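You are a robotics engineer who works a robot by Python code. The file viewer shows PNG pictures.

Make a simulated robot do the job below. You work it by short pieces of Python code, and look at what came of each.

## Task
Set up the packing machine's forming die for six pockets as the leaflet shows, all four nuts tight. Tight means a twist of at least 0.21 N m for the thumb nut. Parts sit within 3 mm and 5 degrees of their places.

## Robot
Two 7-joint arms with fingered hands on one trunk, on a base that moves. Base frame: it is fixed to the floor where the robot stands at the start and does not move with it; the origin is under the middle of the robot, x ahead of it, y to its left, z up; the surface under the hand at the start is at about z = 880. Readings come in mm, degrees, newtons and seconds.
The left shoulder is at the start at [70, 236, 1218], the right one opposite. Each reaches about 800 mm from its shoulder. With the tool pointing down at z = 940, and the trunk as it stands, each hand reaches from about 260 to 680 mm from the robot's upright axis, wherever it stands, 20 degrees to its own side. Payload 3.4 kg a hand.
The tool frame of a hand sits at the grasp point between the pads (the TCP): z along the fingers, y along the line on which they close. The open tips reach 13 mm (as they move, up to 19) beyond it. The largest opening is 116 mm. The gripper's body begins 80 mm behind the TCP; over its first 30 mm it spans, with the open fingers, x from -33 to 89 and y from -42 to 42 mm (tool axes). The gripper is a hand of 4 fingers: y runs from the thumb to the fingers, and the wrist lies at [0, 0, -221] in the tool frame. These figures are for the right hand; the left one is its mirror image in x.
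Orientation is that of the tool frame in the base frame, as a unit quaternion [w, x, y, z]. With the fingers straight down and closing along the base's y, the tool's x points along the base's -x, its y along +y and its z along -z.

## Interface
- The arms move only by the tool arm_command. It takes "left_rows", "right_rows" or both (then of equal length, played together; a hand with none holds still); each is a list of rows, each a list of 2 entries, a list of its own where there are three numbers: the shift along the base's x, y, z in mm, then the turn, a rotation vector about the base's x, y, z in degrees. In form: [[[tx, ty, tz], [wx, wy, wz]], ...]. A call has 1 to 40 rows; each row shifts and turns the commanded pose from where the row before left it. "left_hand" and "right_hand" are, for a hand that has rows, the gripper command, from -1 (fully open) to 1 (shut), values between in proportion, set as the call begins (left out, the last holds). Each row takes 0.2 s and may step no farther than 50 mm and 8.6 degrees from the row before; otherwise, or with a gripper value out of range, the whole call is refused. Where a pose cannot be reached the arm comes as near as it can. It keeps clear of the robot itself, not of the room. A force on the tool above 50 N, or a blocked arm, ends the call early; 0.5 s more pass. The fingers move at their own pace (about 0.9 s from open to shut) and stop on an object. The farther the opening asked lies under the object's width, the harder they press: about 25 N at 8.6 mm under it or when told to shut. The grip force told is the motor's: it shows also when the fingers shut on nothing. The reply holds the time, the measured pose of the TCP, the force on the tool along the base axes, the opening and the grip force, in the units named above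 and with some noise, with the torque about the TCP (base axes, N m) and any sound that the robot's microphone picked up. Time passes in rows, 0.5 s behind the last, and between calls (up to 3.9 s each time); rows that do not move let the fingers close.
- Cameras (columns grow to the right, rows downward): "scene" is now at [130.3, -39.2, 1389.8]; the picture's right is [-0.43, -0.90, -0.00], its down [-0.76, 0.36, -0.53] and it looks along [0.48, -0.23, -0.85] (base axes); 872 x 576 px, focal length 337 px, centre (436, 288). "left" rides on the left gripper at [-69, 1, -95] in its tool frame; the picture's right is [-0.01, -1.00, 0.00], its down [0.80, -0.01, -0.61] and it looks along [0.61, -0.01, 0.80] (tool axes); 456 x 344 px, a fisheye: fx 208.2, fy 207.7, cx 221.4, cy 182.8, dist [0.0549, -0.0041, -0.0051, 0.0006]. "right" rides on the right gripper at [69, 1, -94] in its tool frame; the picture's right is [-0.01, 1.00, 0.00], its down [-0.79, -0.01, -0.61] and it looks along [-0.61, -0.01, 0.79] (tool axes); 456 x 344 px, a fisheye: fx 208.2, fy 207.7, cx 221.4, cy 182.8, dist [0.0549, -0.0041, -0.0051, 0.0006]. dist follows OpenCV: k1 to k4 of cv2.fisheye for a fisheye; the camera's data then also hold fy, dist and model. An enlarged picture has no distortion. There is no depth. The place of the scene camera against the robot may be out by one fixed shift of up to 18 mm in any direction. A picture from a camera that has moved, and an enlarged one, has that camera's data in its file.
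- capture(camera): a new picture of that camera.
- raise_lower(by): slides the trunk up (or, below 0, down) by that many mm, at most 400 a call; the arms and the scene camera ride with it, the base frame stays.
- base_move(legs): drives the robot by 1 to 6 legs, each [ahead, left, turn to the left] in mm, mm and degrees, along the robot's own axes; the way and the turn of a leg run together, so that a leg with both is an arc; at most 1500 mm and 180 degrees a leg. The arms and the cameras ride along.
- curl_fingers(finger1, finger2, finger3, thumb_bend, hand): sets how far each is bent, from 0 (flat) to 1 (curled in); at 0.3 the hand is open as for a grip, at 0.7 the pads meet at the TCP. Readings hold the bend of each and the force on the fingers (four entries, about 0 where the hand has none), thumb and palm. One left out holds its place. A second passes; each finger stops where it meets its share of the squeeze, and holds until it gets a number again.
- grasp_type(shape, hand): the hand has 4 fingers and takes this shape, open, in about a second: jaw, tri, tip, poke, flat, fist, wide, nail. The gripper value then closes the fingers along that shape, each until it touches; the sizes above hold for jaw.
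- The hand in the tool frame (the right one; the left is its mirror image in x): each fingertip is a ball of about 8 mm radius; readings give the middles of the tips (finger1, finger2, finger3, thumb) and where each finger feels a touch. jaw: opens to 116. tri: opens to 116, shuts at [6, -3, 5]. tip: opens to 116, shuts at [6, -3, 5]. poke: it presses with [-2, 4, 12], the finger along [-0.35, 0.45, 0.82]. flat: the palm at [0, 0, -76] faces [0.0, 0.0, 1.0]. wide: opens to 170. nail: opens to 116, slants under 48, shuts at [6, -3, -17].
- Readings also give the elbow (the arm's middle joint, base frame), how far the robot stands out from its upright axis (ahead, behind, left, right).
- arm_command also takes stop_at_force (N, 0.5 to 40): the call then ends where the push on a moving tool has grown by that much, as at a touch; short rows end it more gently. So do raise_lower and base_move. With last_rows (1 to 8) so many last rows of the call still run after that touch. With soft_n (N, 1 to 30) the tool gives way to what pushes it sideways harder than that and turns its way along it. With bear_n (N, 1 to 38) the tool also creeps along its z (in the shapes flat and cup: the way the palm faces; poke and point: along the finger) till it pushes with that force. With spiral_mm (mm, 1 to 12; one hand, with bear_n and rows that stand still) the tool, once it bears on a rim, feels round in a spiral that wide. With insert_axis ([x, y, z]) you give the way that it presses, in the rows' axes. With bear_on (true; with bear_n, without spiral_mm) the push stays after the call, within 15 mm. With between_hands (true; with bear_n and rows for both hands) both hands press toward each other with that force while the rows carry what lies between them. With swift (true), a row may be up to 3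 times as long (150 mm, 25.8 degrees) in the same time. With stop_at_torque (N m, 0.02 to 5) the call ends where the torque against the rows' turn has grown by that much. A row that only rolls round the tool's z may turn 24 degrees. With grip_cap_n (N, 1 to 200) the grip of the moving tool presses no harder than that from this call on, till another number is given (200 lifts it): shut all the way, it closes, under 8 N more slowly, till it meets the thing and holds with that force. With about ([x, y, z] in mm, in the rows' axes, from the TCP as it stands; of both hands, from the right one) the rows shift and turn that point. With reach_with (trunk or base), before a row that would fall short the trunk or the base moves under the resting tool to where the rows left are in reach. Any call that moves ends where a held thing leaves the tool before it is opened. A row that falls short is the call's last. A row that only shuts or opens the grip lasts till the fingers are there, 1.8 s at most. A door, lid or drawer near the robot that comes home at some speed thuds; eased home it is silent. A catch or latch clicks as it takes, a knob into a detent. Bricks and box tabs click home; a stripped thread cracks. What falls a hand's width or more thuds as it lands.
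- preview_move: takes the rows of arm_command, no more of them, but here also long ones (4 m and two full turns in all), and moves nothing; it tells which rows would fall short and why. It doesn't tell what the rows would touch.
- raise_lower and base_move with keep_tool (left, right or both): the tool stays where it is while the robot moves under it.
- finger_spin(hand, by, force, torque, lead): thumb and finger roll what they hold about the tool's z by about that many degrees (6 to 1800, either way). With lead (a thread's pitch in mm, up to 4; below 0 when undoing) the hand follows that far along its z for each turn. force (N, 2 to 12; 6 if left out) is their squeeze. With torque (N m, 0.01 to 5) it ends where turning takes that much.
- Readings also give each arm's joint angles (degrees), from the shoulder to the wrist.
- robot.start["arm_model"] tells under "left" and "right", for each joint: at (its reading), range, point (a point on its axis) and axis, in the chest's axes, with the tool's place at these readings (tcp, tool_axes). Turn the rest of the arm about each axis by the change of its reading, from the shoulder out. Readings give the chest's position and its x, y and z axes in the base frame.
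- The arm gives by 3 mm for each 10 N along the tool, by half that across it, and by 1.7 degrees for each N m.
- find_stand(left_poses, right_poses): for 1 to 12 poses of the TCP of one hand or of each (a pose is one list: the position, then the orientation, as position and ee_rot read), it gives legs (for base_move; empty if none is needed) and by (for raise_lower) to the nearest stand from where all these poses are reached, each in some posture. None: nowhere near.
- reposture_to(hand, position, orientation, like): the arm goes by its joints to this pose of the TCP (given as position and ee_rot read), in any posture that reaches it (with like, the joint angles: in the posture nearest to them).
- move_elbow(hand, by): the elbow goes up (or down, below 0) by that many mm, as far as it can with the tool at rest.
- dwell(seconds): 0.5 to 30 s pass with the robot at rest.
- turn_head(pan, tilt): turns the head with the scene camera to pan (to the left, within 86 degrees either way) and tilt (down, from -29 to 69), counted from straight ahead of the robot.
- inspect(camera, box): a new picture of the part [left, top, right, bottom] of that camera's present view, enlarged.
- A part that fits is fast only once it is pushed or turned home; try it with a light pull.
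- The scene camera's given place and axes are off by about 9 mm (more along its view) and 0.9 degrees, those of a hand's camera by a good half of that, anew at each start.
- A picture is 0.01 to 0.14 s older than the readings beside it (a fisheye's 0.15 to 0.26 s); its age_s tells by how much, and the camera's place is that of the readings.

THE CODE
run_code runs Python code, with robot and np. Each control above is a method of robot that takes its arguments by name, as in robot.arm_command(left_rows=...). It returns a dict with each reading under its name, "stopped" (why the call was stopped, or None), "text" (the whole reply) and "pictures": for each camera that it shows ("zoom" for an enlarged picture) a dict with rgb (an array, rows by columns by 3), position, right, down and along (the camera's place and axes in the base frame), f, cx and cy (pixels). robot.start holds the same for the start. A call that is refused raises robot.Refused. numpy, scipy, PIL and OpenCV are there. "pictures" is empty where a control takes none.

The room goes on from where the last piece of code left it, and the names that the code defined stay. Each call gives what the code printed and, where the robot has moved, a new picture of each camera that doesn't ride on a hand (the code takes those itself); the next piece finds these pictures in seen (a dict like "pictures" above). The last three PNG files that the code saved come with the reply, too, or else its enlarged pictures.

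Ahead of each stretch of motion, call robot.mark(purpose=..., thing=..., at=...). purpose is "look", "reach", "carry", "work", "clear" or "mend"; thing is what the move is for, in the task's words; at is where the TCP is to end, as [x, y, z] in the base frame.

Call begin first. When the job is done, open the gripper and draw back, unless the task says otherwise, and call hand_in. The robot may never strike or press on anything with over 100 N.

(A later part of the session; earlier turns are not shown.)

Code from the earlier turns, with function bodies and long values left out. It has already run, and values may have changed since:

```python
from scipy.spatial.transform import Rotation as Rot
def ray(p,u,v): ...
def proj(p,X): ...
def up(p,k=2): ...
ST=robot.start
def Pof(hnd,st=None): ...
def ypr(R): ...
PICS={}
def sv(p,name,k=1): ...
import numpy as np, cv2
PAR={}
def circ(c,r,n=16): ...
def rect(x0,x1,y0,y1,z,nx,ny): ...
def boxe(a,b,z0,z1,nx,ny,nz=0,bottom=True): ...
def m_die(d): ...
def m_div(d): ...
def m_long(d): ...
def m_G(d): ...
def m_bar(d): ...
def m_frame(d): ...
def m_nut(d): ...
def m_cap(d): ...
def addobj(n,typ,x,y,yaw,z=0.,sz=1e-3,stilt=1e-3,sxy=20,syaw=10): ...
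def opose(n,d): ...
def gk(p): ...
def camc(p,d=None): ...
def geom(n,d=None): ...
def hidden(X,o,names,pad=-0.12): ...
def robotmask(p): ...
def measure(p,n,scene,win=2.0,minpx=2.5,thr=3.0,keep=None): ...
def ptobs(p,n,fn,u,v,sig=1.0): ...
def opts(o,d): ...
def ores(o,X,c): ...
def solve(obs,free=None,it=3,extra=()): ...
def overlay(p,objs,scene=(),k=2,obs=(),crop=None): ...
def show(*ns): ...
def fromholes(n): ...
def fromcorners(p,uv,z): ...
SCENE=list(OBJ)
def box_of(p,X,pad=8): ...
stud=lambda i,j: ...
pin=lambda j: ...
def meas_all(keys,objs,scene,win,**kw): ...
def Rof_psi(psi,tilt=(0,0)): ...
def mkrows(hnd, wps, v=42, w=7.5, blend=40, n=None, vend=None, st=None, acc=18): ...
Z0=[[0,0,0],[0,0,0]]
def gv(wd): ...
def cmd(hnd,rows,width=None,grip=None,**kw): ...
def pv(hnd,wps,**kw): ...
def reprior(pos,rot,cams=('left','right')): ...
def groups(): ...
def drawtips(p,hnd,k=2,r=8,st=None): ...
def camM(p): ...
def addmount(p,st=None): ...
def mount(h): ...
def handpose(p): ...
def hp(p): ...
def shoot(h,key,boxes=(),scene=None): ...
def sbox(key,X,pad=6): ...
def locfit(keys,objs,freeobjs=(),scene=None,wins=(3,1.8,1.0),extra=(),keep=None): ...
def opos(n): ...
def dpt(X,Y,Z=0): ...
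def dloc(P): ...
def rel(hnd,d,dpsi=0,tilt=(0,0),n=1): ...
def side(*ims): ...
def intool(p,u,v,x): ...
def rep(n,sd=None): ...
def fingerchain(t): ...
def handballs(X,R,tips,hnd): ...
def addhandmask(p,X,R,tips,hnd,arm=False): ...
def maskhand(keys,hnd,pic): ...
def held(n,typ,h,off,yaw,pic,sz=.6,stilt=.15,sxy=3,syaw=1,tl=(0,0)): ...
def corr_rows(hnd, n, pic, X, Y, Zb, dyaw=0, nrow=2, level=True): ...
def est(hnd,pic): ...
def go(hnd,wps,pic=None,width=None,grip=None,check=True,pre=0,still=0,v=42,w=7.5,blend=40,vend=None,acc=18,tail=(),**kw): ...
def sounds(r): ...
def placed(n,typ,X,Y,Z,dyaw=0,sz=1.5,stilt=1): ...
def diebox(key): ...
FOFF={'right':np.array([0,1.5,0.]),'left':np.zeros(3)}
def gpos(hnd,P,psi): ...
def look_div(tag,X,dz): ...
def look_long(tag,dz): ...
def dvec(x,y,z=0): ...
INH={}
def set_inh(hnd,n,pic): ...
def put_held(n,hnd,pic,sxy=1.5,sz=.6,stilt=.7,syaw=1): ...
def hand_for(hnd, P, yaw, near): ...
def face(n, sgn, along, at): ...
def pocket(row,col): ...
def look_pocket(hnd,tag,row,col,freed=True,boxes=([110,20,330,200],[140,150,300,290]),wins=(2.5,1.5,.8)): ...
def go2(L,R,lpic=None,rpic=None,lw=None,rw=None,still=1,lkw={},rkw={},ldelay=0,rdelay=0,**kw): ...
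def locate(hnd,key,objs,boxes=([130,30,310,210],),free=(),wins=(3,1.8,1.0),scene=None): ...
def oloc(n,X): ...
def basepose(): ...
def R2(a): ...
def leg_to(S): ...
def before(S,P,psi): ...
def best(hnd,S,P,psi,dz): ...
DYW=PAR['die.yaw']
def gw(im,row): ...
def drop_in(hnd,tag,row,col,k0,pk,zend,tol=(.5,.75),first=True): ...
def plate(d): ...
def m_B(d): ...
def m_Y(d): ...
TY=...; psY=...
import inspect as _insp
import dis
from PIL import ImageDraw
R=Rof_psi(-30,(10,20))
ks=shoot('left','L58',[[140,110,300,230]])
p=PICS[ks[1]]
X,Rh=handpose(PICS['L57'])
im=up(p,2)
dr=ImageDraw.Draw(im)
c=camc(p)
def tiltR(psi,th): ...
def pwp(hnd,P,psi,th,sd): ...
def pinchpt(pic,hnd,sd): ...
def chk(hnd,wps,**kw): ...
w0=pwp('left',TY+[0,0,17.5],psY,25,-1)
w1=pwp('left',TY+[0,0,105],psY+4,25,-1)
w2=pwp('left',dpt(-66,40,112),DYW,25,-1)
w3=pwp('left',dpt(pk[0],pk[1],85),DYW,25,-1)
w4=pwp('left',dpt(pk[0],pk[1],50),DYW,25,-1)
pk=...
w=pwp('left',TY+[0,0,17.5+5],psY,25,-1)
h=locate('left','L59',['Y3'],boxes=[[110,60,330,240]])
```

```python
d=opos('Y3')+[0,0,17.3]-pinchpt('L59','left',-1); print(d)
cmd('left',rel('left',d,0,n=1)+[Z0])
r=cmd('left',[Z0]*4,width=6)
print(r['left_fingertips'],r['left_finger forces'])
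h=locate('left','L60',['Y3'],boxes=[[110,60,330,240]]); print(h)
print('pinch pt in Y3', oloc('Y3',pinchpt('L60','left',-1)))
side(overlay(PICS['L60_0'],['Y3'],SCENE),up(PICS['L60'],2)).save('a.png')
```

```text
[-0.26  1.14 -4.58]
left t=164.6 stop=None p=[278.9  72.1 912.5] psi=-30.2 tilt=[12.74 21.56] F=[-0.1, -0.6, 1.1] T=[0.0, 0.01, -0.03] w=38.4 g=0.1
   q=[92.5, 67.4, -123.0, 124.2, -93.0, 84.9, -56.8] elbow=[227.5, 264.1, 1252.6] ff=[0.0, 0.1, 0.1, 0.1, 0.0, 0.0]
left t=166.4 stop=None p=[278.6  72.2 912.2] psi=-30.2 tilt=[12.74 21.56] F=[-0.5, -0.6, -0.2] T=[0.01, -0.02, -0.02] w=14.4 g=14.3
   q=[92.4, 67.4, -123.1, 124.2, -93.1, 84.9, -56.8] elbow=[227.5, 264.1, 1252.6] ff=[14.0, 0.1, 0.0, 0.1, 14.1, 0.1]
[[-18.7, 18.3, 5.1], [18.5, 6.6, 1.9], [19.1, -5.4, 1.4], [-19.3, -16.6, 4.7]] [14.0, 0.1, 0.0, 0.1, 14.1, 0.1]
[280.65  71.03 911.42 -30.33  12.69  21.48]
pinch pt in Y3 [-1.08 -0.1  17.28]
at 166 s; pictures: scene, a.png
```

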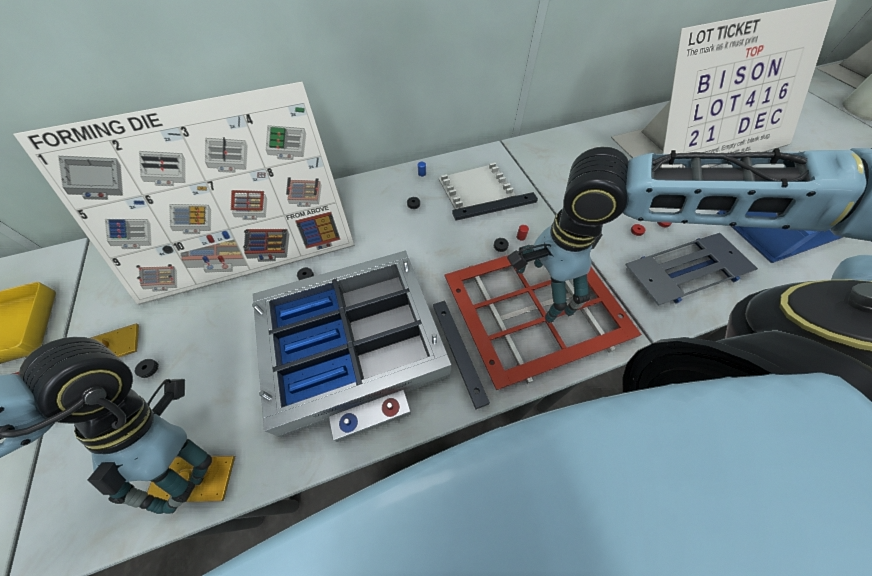

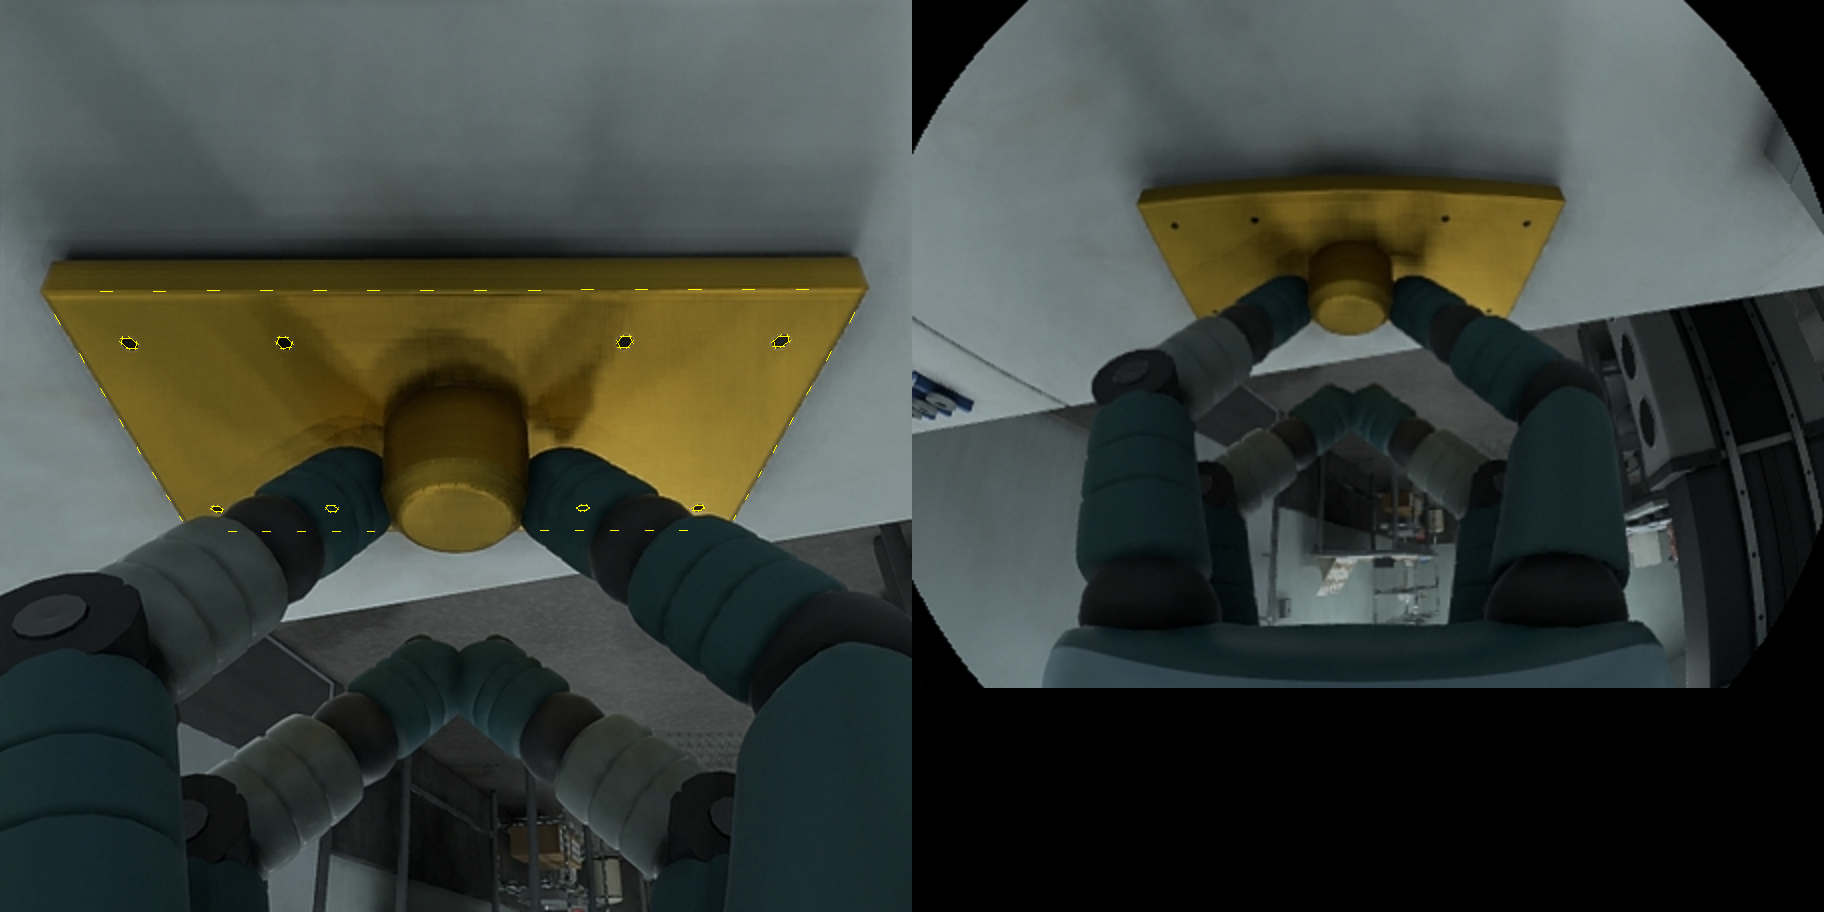

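```python
set_inh('left','Y3','L60'); print(INH['left'][2], INH['left'][1].as_rotvec(degrees=True))
pk=pocket(-1,-1)
W=[hand_for('left',opos('Y3')+[0,0,100],PAR['Y3.yaw']+4,psY),hand_for('left',dpt(-70,40,100),DYW,DYW),hand_for('left',dpt(pk[0],pk[1],85),DYW,DYW),hand_for('left',dpt(pk[0],pk[1],64),DYW,DYW)]
print(np.round(W,1))
assert len(W[0])==6
SCENE.remove('Y3')
robot.mark(purpose='carry',thing='yellow insert',at=[float(v) for v in hand_for('left',dpt(pk[0],pk[1],33),DYW,DYW)[:3]])
go('left',[tuple(w) for w in W],pic='L60',still=2,blend=25,acc=14)
k0,pk,O=look_pocket('left','61',-1,-1,boxes=([110,60,330,240],[140,150,300,290]))
```

```text
[-27.26   0.98  23.71] [  0.28 155.06   0.2 ]
[[ 280.2   70.1 1011.4  -26.3   11.2   22.3]
 [ 296.4 -167.6 1011.4  -11.5    5.1   24.4]
 [ 280.8 -265.5  996.4  -11.5    5.1   24.4]
 [ 280.8 -265.5  975.4  -11.5    5.1   24.4]]
left t=170.7 stop=None p=[ 282.  -263.1  976.1] psi=-11.5 tilt=[ 5.51 24.64] F=[0.0, -0.5, -1.5] T=[0.01, 0.03, -0.01] w=14.4 g=13.9
   q=[89.9, 7.2, -104.4, 91.4, -65.7, 81.7, -15.4] elbow=[348.1, 10.2, 1252.7] ff=[13.8, 0.0, 0.1, 0.0, 13.8, 0.0]
H in die [-62.96 -58.49  64.3 ] dyaw 0.01 rx -0.46 ry 0.82 sd [np.float64(0.08), np.float64(0.07), np.float64(0.1), np.float64(0.08), np.float64(0.1), np.float64(0.2)]
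pocket [-65.95 -59.17  58.34 109.91] off [2.98 0.68] hand [-78.34 -59.63  97.53] [-11.65   5.54  24.44]
in hand [-28.01   0.97  23.61] d [array([33.59,  0.  , 14.55]), array([-32.83,  -0.39,  14.86]), array([ 0.  , -0.25, 14.59])]
at 171 s; pictures: scene, a.png, b.png
```

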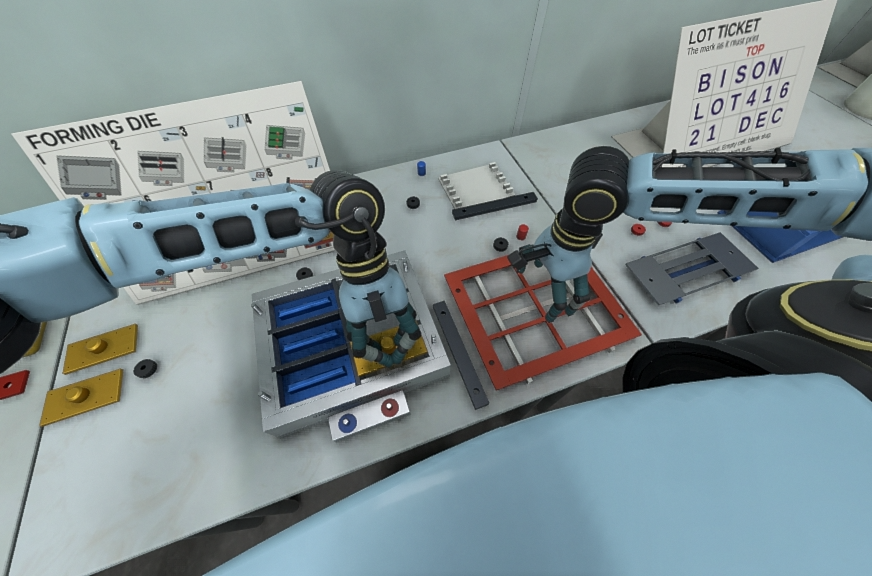

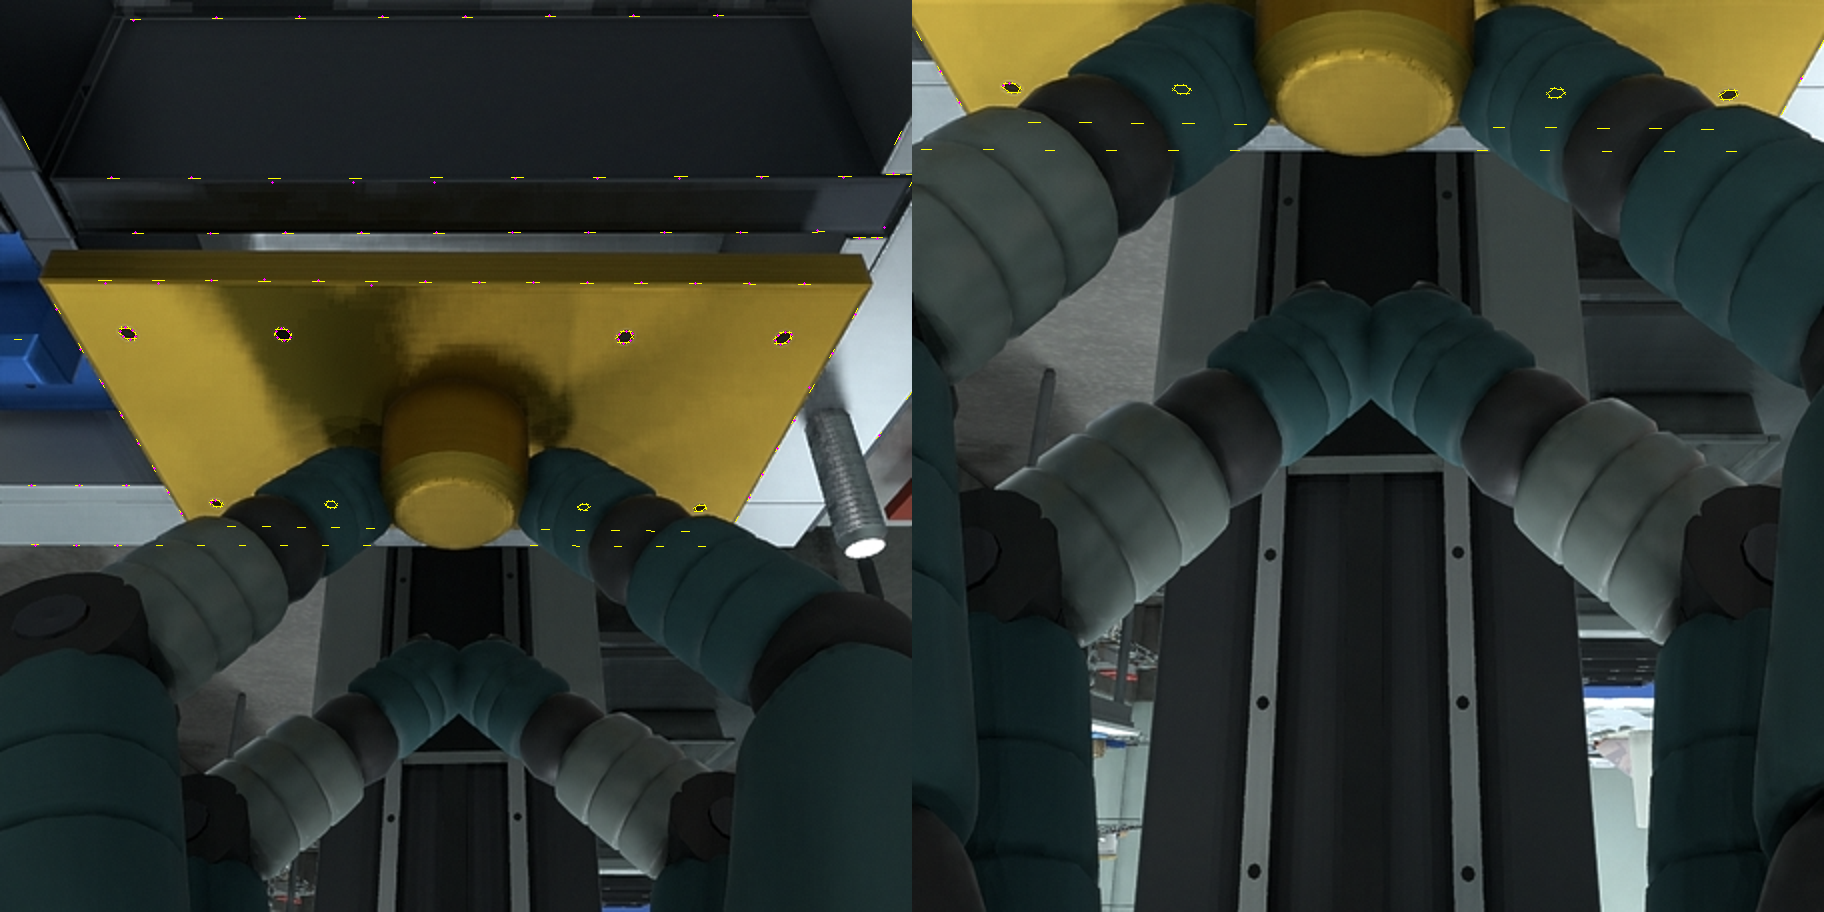

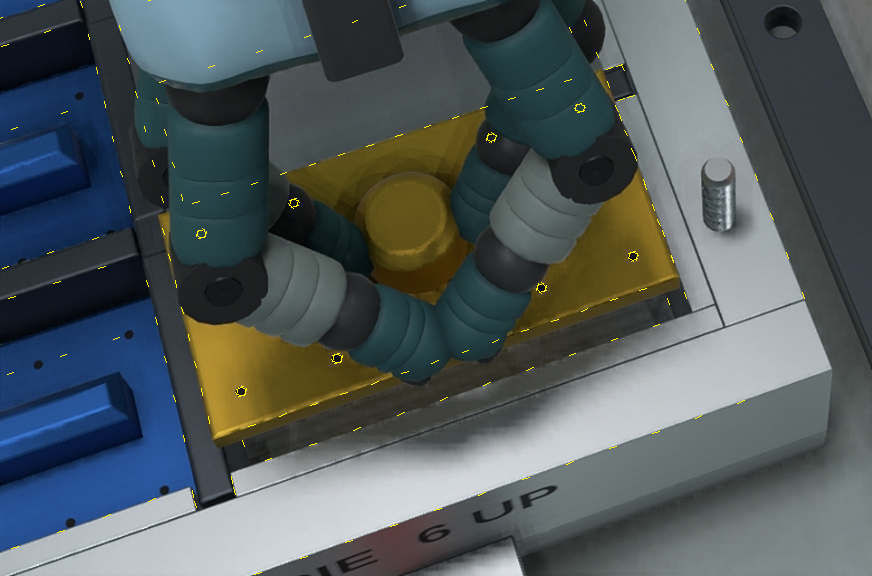

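```python
BX=([110,60,330,240],[100,40,340,280])
def drop_y(tag,row,k0,pk,zend,first=True):
    hnd='left'; col=-1
    if first:
        cmd(hnd,corr_rows(hnd,'H',k0,pk[0],pk[1],PAR['die.H']+1.8,level=False)+[Z0]*2)
        k0,pk,O=look_pocket(hnd,tag+'a',row,col,boxes=BX)
    e=dloc(opos('H')); o=e[:2]-pk[:2]; dy=(PAR['H.yaw']-DYW+90)%180-90
    if abs(o[0])+abs(dy)*.9>1.4 or abs(o[1])>1.8: print('NOT centred',o,dy); return k0,pk,False
    D=e[2]-zend; st=[1.0,2.5,3.5]; rest=D-sum(st); n=max(1,int(np.ceil(rest/4.5))); st+=[rest/n]*n
    rows=rel(hnd,dvec(-o[0],-o[1],0),-dy)+[[[0,0,-s],[0,0,0]] for s in st]
    r=cmd(hnd,rows,stop_at_force=4)
    k0='L'+tag+'b'; h=locate(hnd,k0,['die','d1','d2','d3'],boxes=[BX[0]],scene=SCENE); put_held('H',hnd,k0); print('held at',dloc(opos('H')))
    sv(PICS[k0+'_0'],'c.png',2); return k0,pk,True
k0,pk,ok=drop_y('62',-1,k0,pk,35)
```

```text
corr [-3.06 -0.07 -5.25] [ 0.    0.   -0.01]
left t=171.5 stop=None p=[ 277.6 -263.7  970.1] psi=-11.5 tilt=[ 5.49 24.53] F=[0.1, 1.5, -2.1] T=[-0.02, 0.04, -0.01] w=14.4 g=13.9
   q=[89.4, 7.2, -104.9, 91.9, -66.2, 81.0, -15.1] elbow=[348.7, 11.9, 1252.9] ff=[13.9, 0.0, 0.1, 0.0, 13.7, 0.0]
H in die [-65.82 -58.81  59.57] dyaw -0.00 rx -0.48 ry 0.82 sd [np.float64(0.07), np.float64(0.07), np.float64(0.09), np.float64(0.08), np.float64(0.1), np.float64(0.2)]
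pocket [-66.11 -59.15  58.01 109.95] off [0.29 0.34] hand [-81.1  -60.01  92.9 ] [-11.66   5.59  24.41]
in hand [-27.94   1.01  23.75] d [array([33.61,  0.  , 14.56]), array([-32.97,  -0.26,  14.87]), array([ 0.  , -0.26, 14.15])]
left t=173.6 stop=None p=[ 277.2 -264.3  946.2] psi=-11.5 tilt=[ 5.61 24.51] F=[-0.4, 0.4, 0.0] T=[0.04, 0.0, -0.03] w=14.4 g=13.9
   q=[86.9, 6.2, -106.8, 90.3, -68.2, 79.0, -16.0] elbow=[345.2, 7.6, 1237.8] ff=[13.7, 0.0, 0.0, 0.0, 13.7, 0.0]
held at [-68.24 -58.65  34.57]
at 174 s; pictures: scene, a.png, b.png, c.png
```

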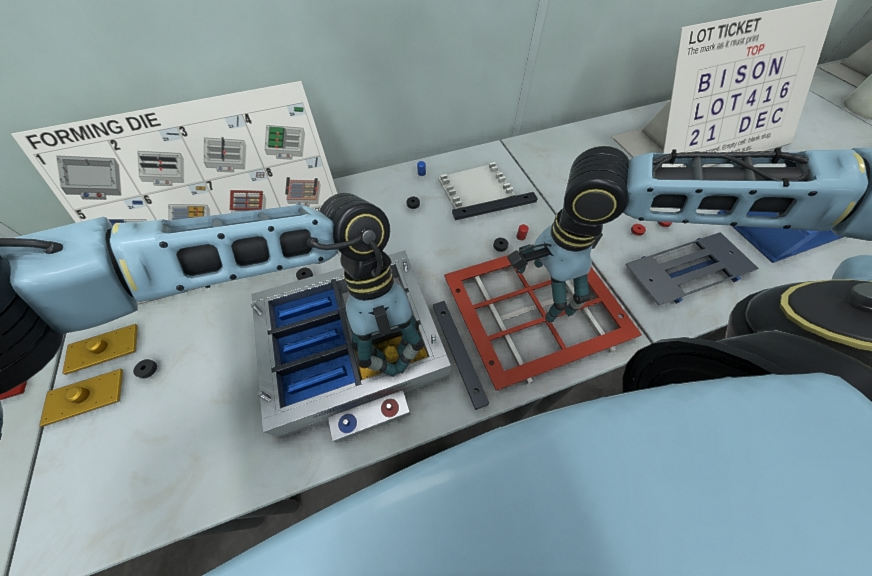

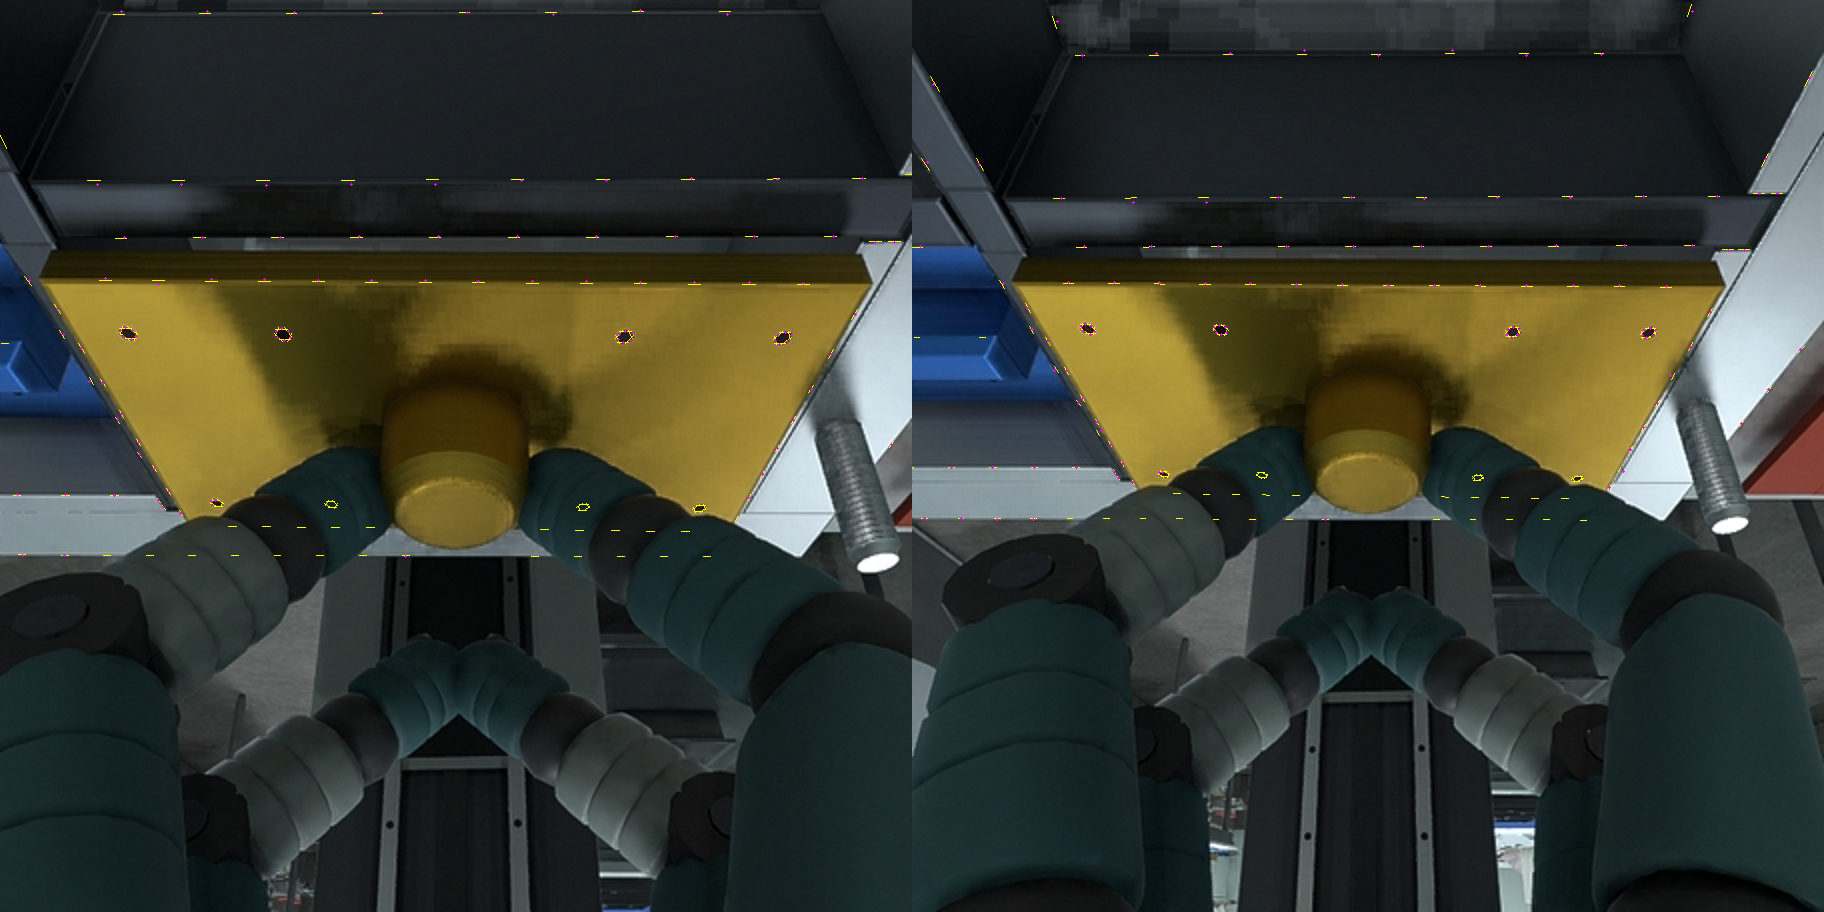

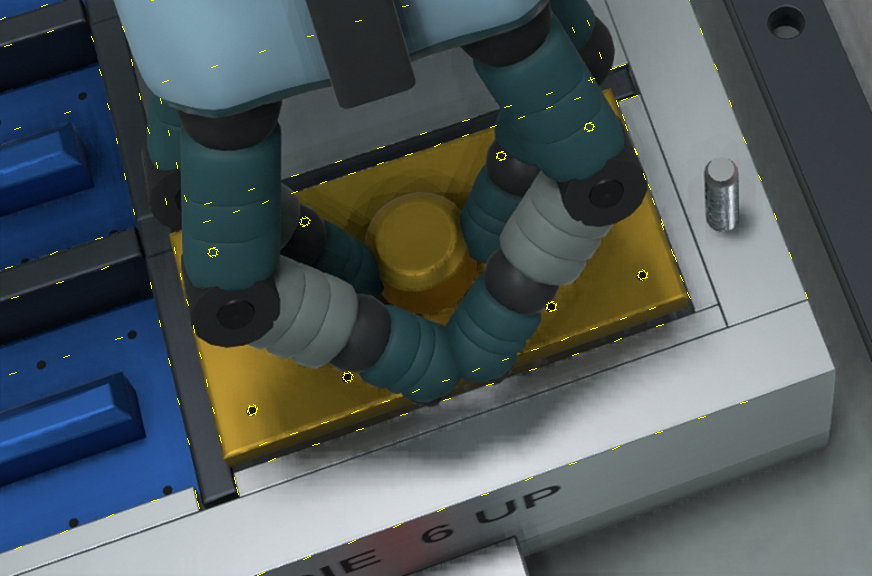

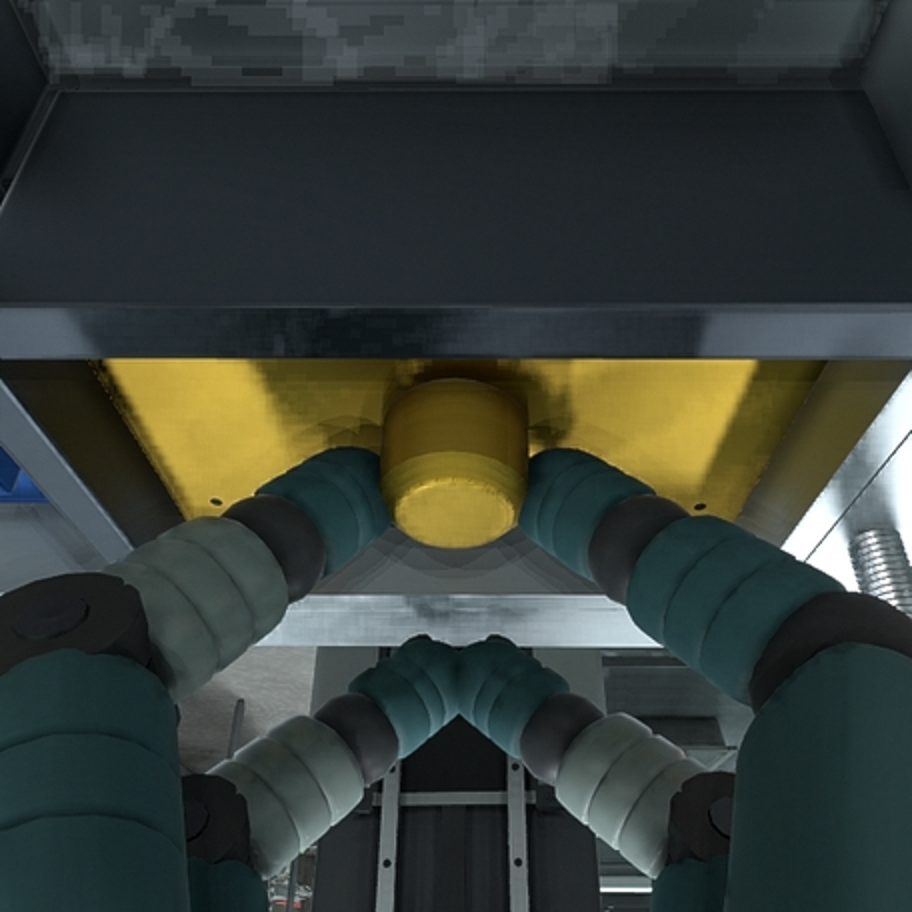

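```python
robot.mark(purpose='clear',thing='yellow insert',at=[float(v) for v in Pof('left')+[0,0,50]])
r=cmd('left',[Z0]*3,width=38)
ks=shoot('left','L63',[[110,60,330,240]]); sv(PICS['L63_0'],'a.png',2)
sv(PICS[diebox('S63') and 'S63'],'b.png',1) if False else None
diebox('S63'); sv(PICS['S63'],'b.png',1)
```

```text
left t=175.2 stop=None p=[ 277.3 -264.   946.1] psi=-11.5 tilt=[ 5.49 24.53] F=[-0.5, 0.6, -0.2] T=[-0.05, -0.02, -0.02] w=37.9 g=0.1
   q=[86.9, 6.3, -106.8, 90.3, -68.3, 79.0, -16.0] elbow=[345.2, 7.6, 1237.8] ff=[0.1, 0.0, 0.1, 0.0, 0.0, 0.0]
at 175 s; pictures: scene, a.png, b.png
```

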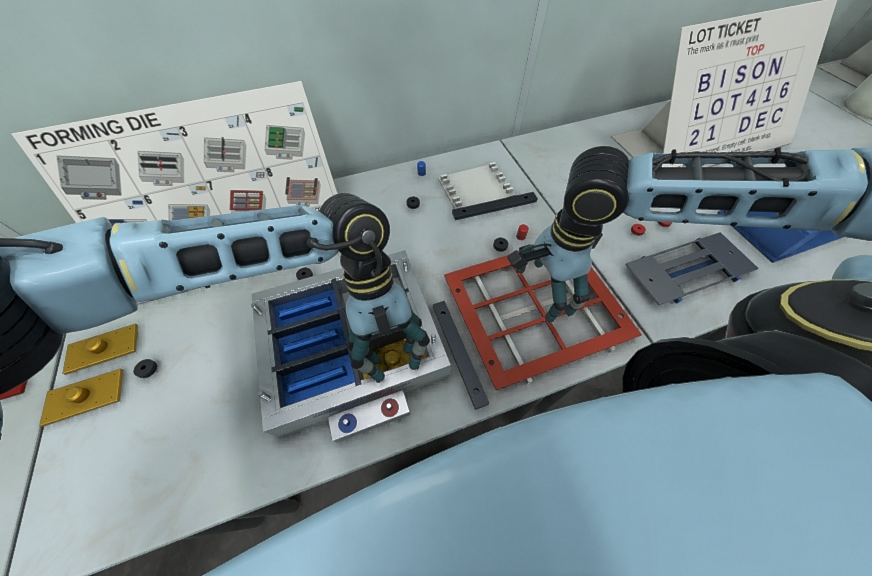

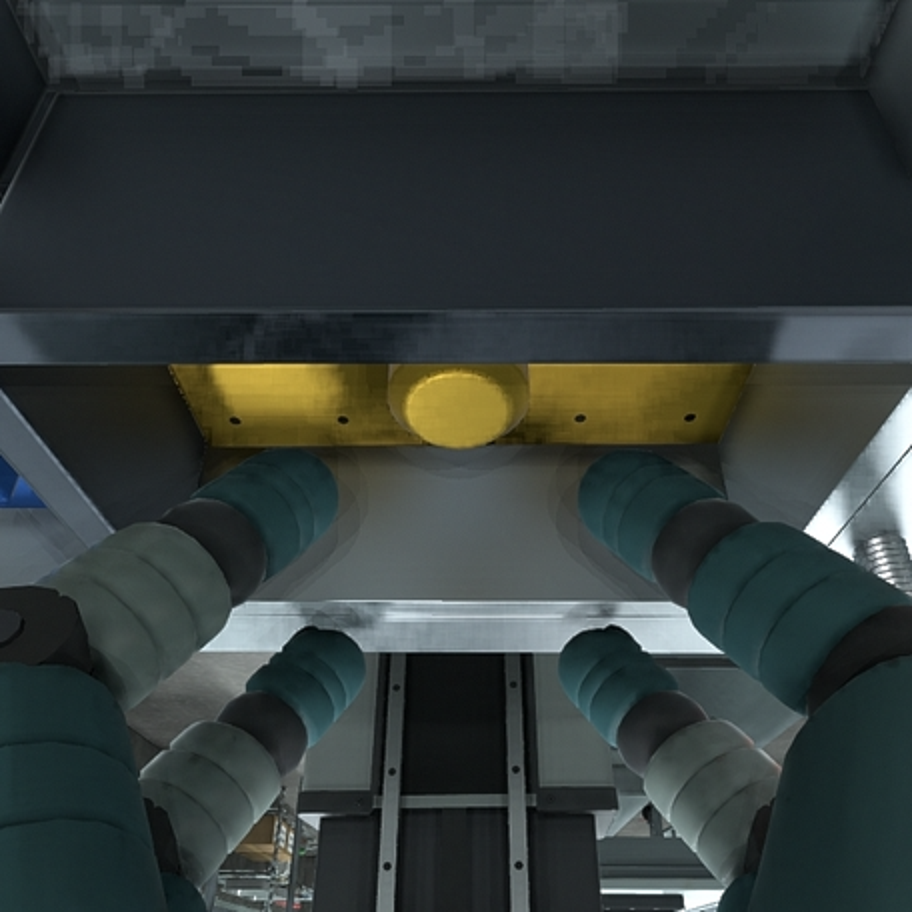

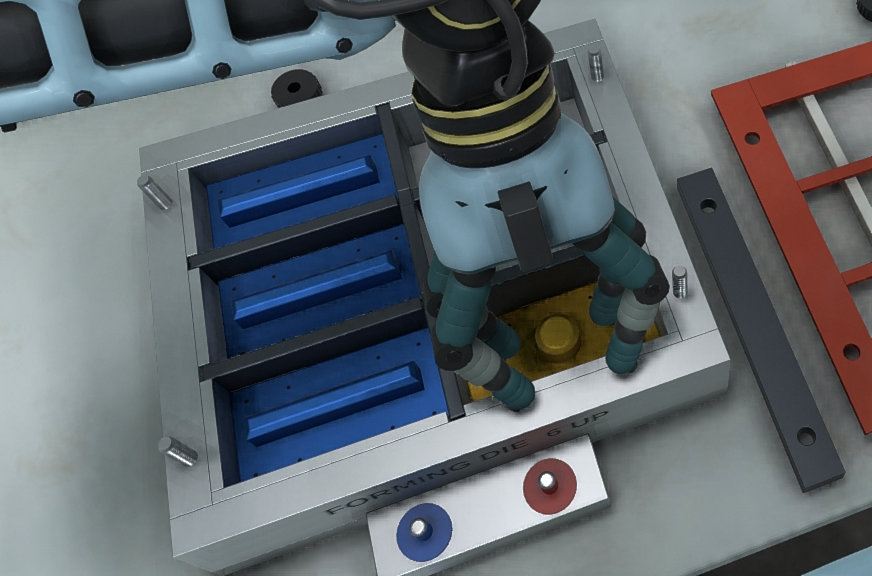

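```python
h=locate('left','L63',['die','d1','d2','d3'],boxes=[BX[0]],scene=SCENE)
placed('y_front','Y',-66,-59,14.3)
P=opos('Y2'); ps=PAR['Y2.yaw']
robot.mark(purpose='reach',thing='yellow insert',at=[float(v) for v in pwp('left',P+[0,0,17.3],ps,25,-1)[:3]])
W=[pwp('left',dpt(-64,-59,105),DYW,25,-1),pwp('left',dpt(10,230,105),DYW,25,-1),pwp('left',P+[0,0,62],ps,25,-1),pwp('left',P+[0,0,36],ps,25,-1)]
go('left',W,pic='L63',still=2,blend=30)
h=locate('left','L64',['Y2'],boxes=[[110,40,330,220]]); print(h)
print('pinch pt', pinchpt('L64','left',-1)-opos('Y2'))
diebox('S64'); O,sd=locfit(['S64'],['die','y_front'],['y_front'],scene=SCENE); rep('y_front',sd)
side(overlay(PICS['L64_0'],['Y2'],SCENE),overlay(PICS['S64'],['y_front'],SCENE,k=1)).save('a.png')
```

```text
left t=179.8 stop=None p=[493.8 192.6 930.6] psi=-10.6 tilt=[ 4.61 24.74] F=[-0.1, 0.2, 0.2] T=[-0.02, -0.03, -0.03] w=37.9 g=0.0
   q=[84.3, 47.5, -109.5, 51.8, -78.3, 94.0, -91.0] elbow=[297.3, 198.5, 1232.3] ff=[0.0, 0.1, 0.1, 0.0, 0.1, 0.0]
[495.02 193.35 929.66 -10.56   4.6   24.64]
pinch pt [-0.5   0.41 35.48]
y_front in die [-65.3  -59.26  12.69] dyaw 0.56 rx -0.31 ry 0.45 sd [np.float64(0.37), np.float64(0.13), np.float64(0.84), np.float64(0.32), np.float64(0.76), np.float64(0.92)]
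at 180 s; pictures: scene, a.png
```

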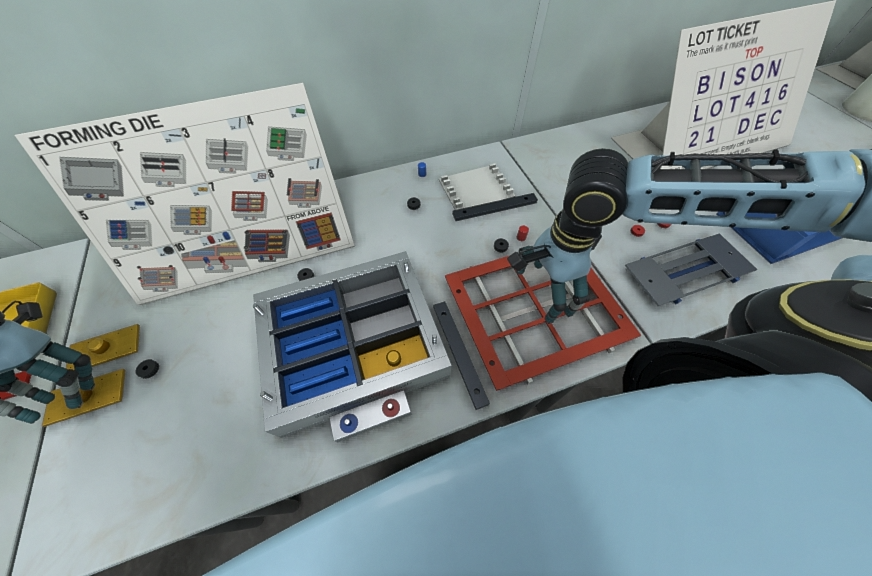

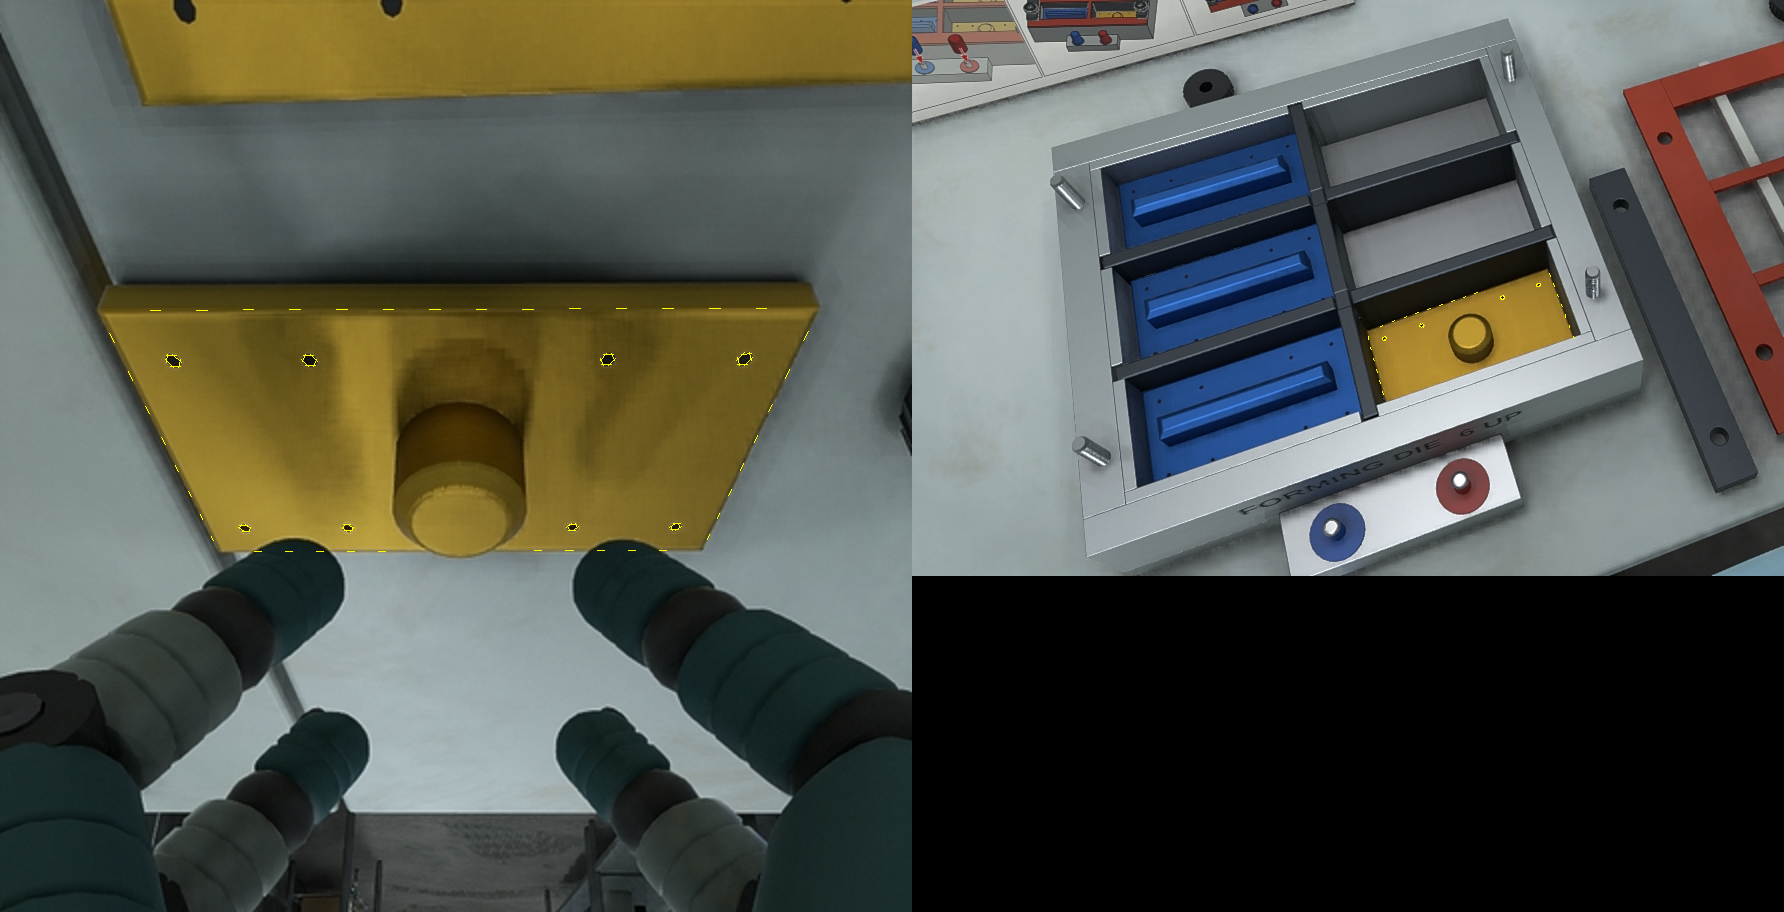

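```python
def pinch_y(nm,pic,tag,sdn):
    d=opos(nm)+[0,0,17.3]-pinchpt(pic,'left',sdn); print(d)
    cmd('left',[[(d*f).tolist(),[0,0,0]] for f in (.45,.37,.18)]+[Z0])
    h=locate('left','L'+tag+'a',[nm],boxes=[BX[0]]); e=pinchpt('L'+tag+'a','left',sdn)-opos(nm); print('pinch pt',e)
    ex=oloc(nm,pinchpt('L'+tag+'a','left',sdn))
    if abs(ex[0])>2.2 or abs(ex[1])>3 or not 15<e[2]<19.3:
        print('off'); sv(PICS['L'+tag+'a_0'],'a.png',2); return False
    r=cmd('left',[Z0]*4,width=6); print(r['left_fingertips'],r['left_finger forces'])
    h=locate('left','L'+tag,[nm],boxes=[BX[0]]); print('pinch pt', oloc(nm,pinchpt('L'+tag,'left',sdn)))
    overlay(PICS['L'+tag+'_0'],[nm],SCENE).save('a.png'); set_inh('left',nm,'L'+tag); print(INH['left'][2]); return True
ok=pinch_y('Y2','L64','65',-1)
```

```text
[  0.5   -0.41 -18.18]
left t=180.8 stop=None p=[495.3 193.2 911.6] psi=-10.6 tilt=[ 4.61 24.74] F=[-0.1, 0.6, -0.5] T=[0.0, -0.01, 0.01] w=37.9 g=0.0
   q=[81.7, 45.5, -109.4, 48.5, -78.0, 92.3, -92.2] elbow=[301.2, 189.4, 1225.1] ff=[0.0, 0.1, 0.0, 0.0, 0.0, 0.0]
pinch pt [-0.2  -1.48 18.91]
left t=182.3 stop=None p=[494.6 193.5 912.1] psi=-10.6 tilt=[ 4.61 24.74] F=[0.3, 0.7, 0.1] T=[0.01, 0.06, 0.02] w=17.3 g=13.8
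   q=[81.7, 45.5, -109.4, 48.5, -78.1, 92.3, -92.2] elbow=[301.2, 189.4, 1225.1] ff=[12.9, 0.0, 0.0, 0.0, 12.9, 0.1]
[[-19.1, 17.7, 5.0], [18.7, 6.4, -0.5], [18.5, -6.1, 0.1], [-18.0, -16.2, 4.5]] [12.9, 0.0, 0.0, 0.0, 12.9, 0.1]
pinch pt [-0.42 -0.32 17.06]
[-26.64   1.23  23.77]
at 182 s; pictures: scene, a.png
```

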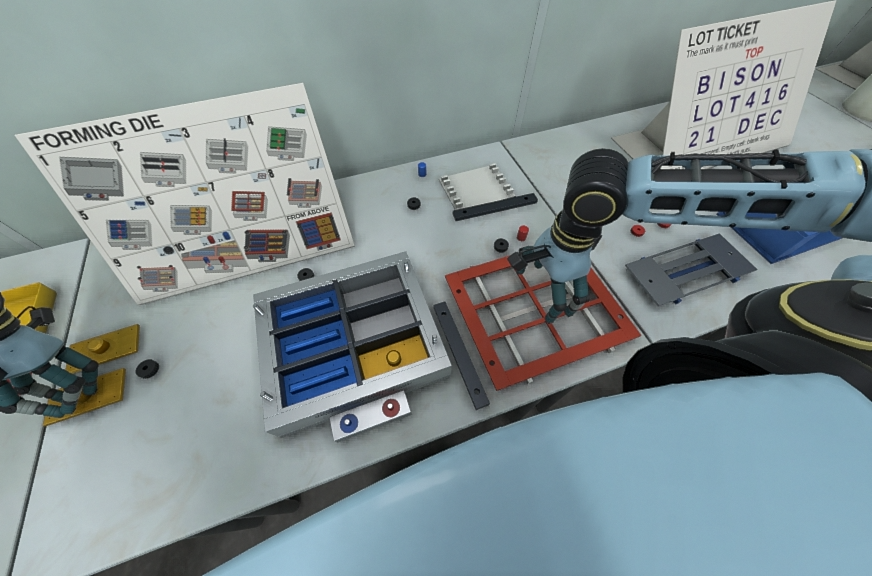

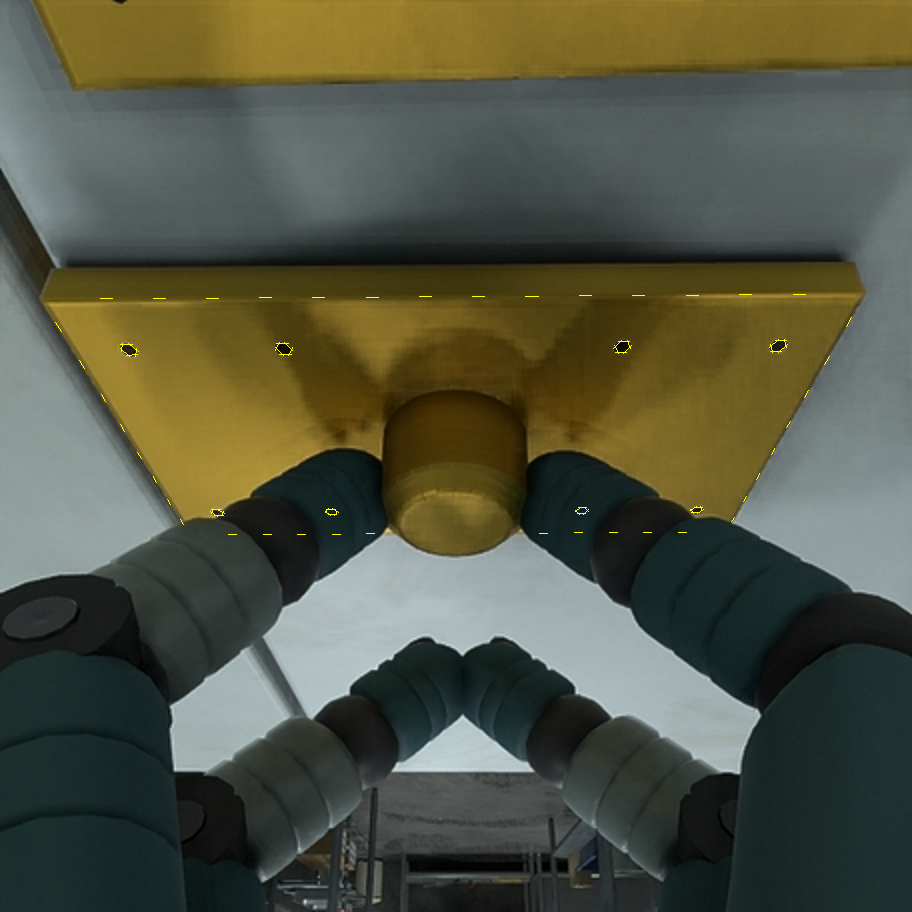

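```python
pk=pocket(0,-1)
W=[hand_for('left',opos('Y2')+[0,0,55],PAR['Y2.yaw'],DYW),hand_for('left',dpt(8,240,85),DYW,DYW),hand_for('left',dpt(pk[0]-1.5,pk[1],85),DYW,DYW),hand_for('left',dpt(pk[0]-1.5,pk[1],64),DYW,DYW)]
SCENE.remove('Y2')
robot.mark(purpose='carry',thing='yellow insert',at=[float(v) for v in hand_for('left',dpt(pk[0],pk[1],35),DYW,DYW)[:3]])
go('left',[tuple(w) for w in W],pic='L65',still=2,blend=25,acc=14)
k0,pk,O=look_pocket('left','66',0,-1,boxes=BX)
```

```text
left t=186.9 stop=None p=[ 345.2 -275.6  976. ] psi=-11.5 tilt=[ 4.81 24.6 ] F=[0.8, 0.1, -2.1] T=[0.02, 0.03, 0.01] w=18.1 g=13.8
   q=[89.4, 2.6, -104.0, 74.3, -63.9, 86.7, -26.8] elbow=[343.9, -11.2, 1250.1] ff=[13.5, 0.0, 0.1, 0.1, 13.6, 0.1]
H in die [  0.73 -59.36  64.58] dyaw -0.22 rx -0.53 ry 1.00 sd [np.float64(0.1), np.float64(0.07), np.float64(0.1), np.float64(0.1), np.float64(0.12), np.float64(0.22)]
pocket [  0.64 -59.15  58.81 109.96] off [ 0.09 -0.21] hand [-13.81 -60.63  97.68] [-11.55   4.75  24.49]
in hand [-27.13   1.45  23.88] d [array([33.52, -0.62, 15.44]), array([-32.94,  -0.  ,  14.79]), array([ 0.  , -0.43, 15.11])]
at 187 s; pictures: scene, a.png, b.png
```

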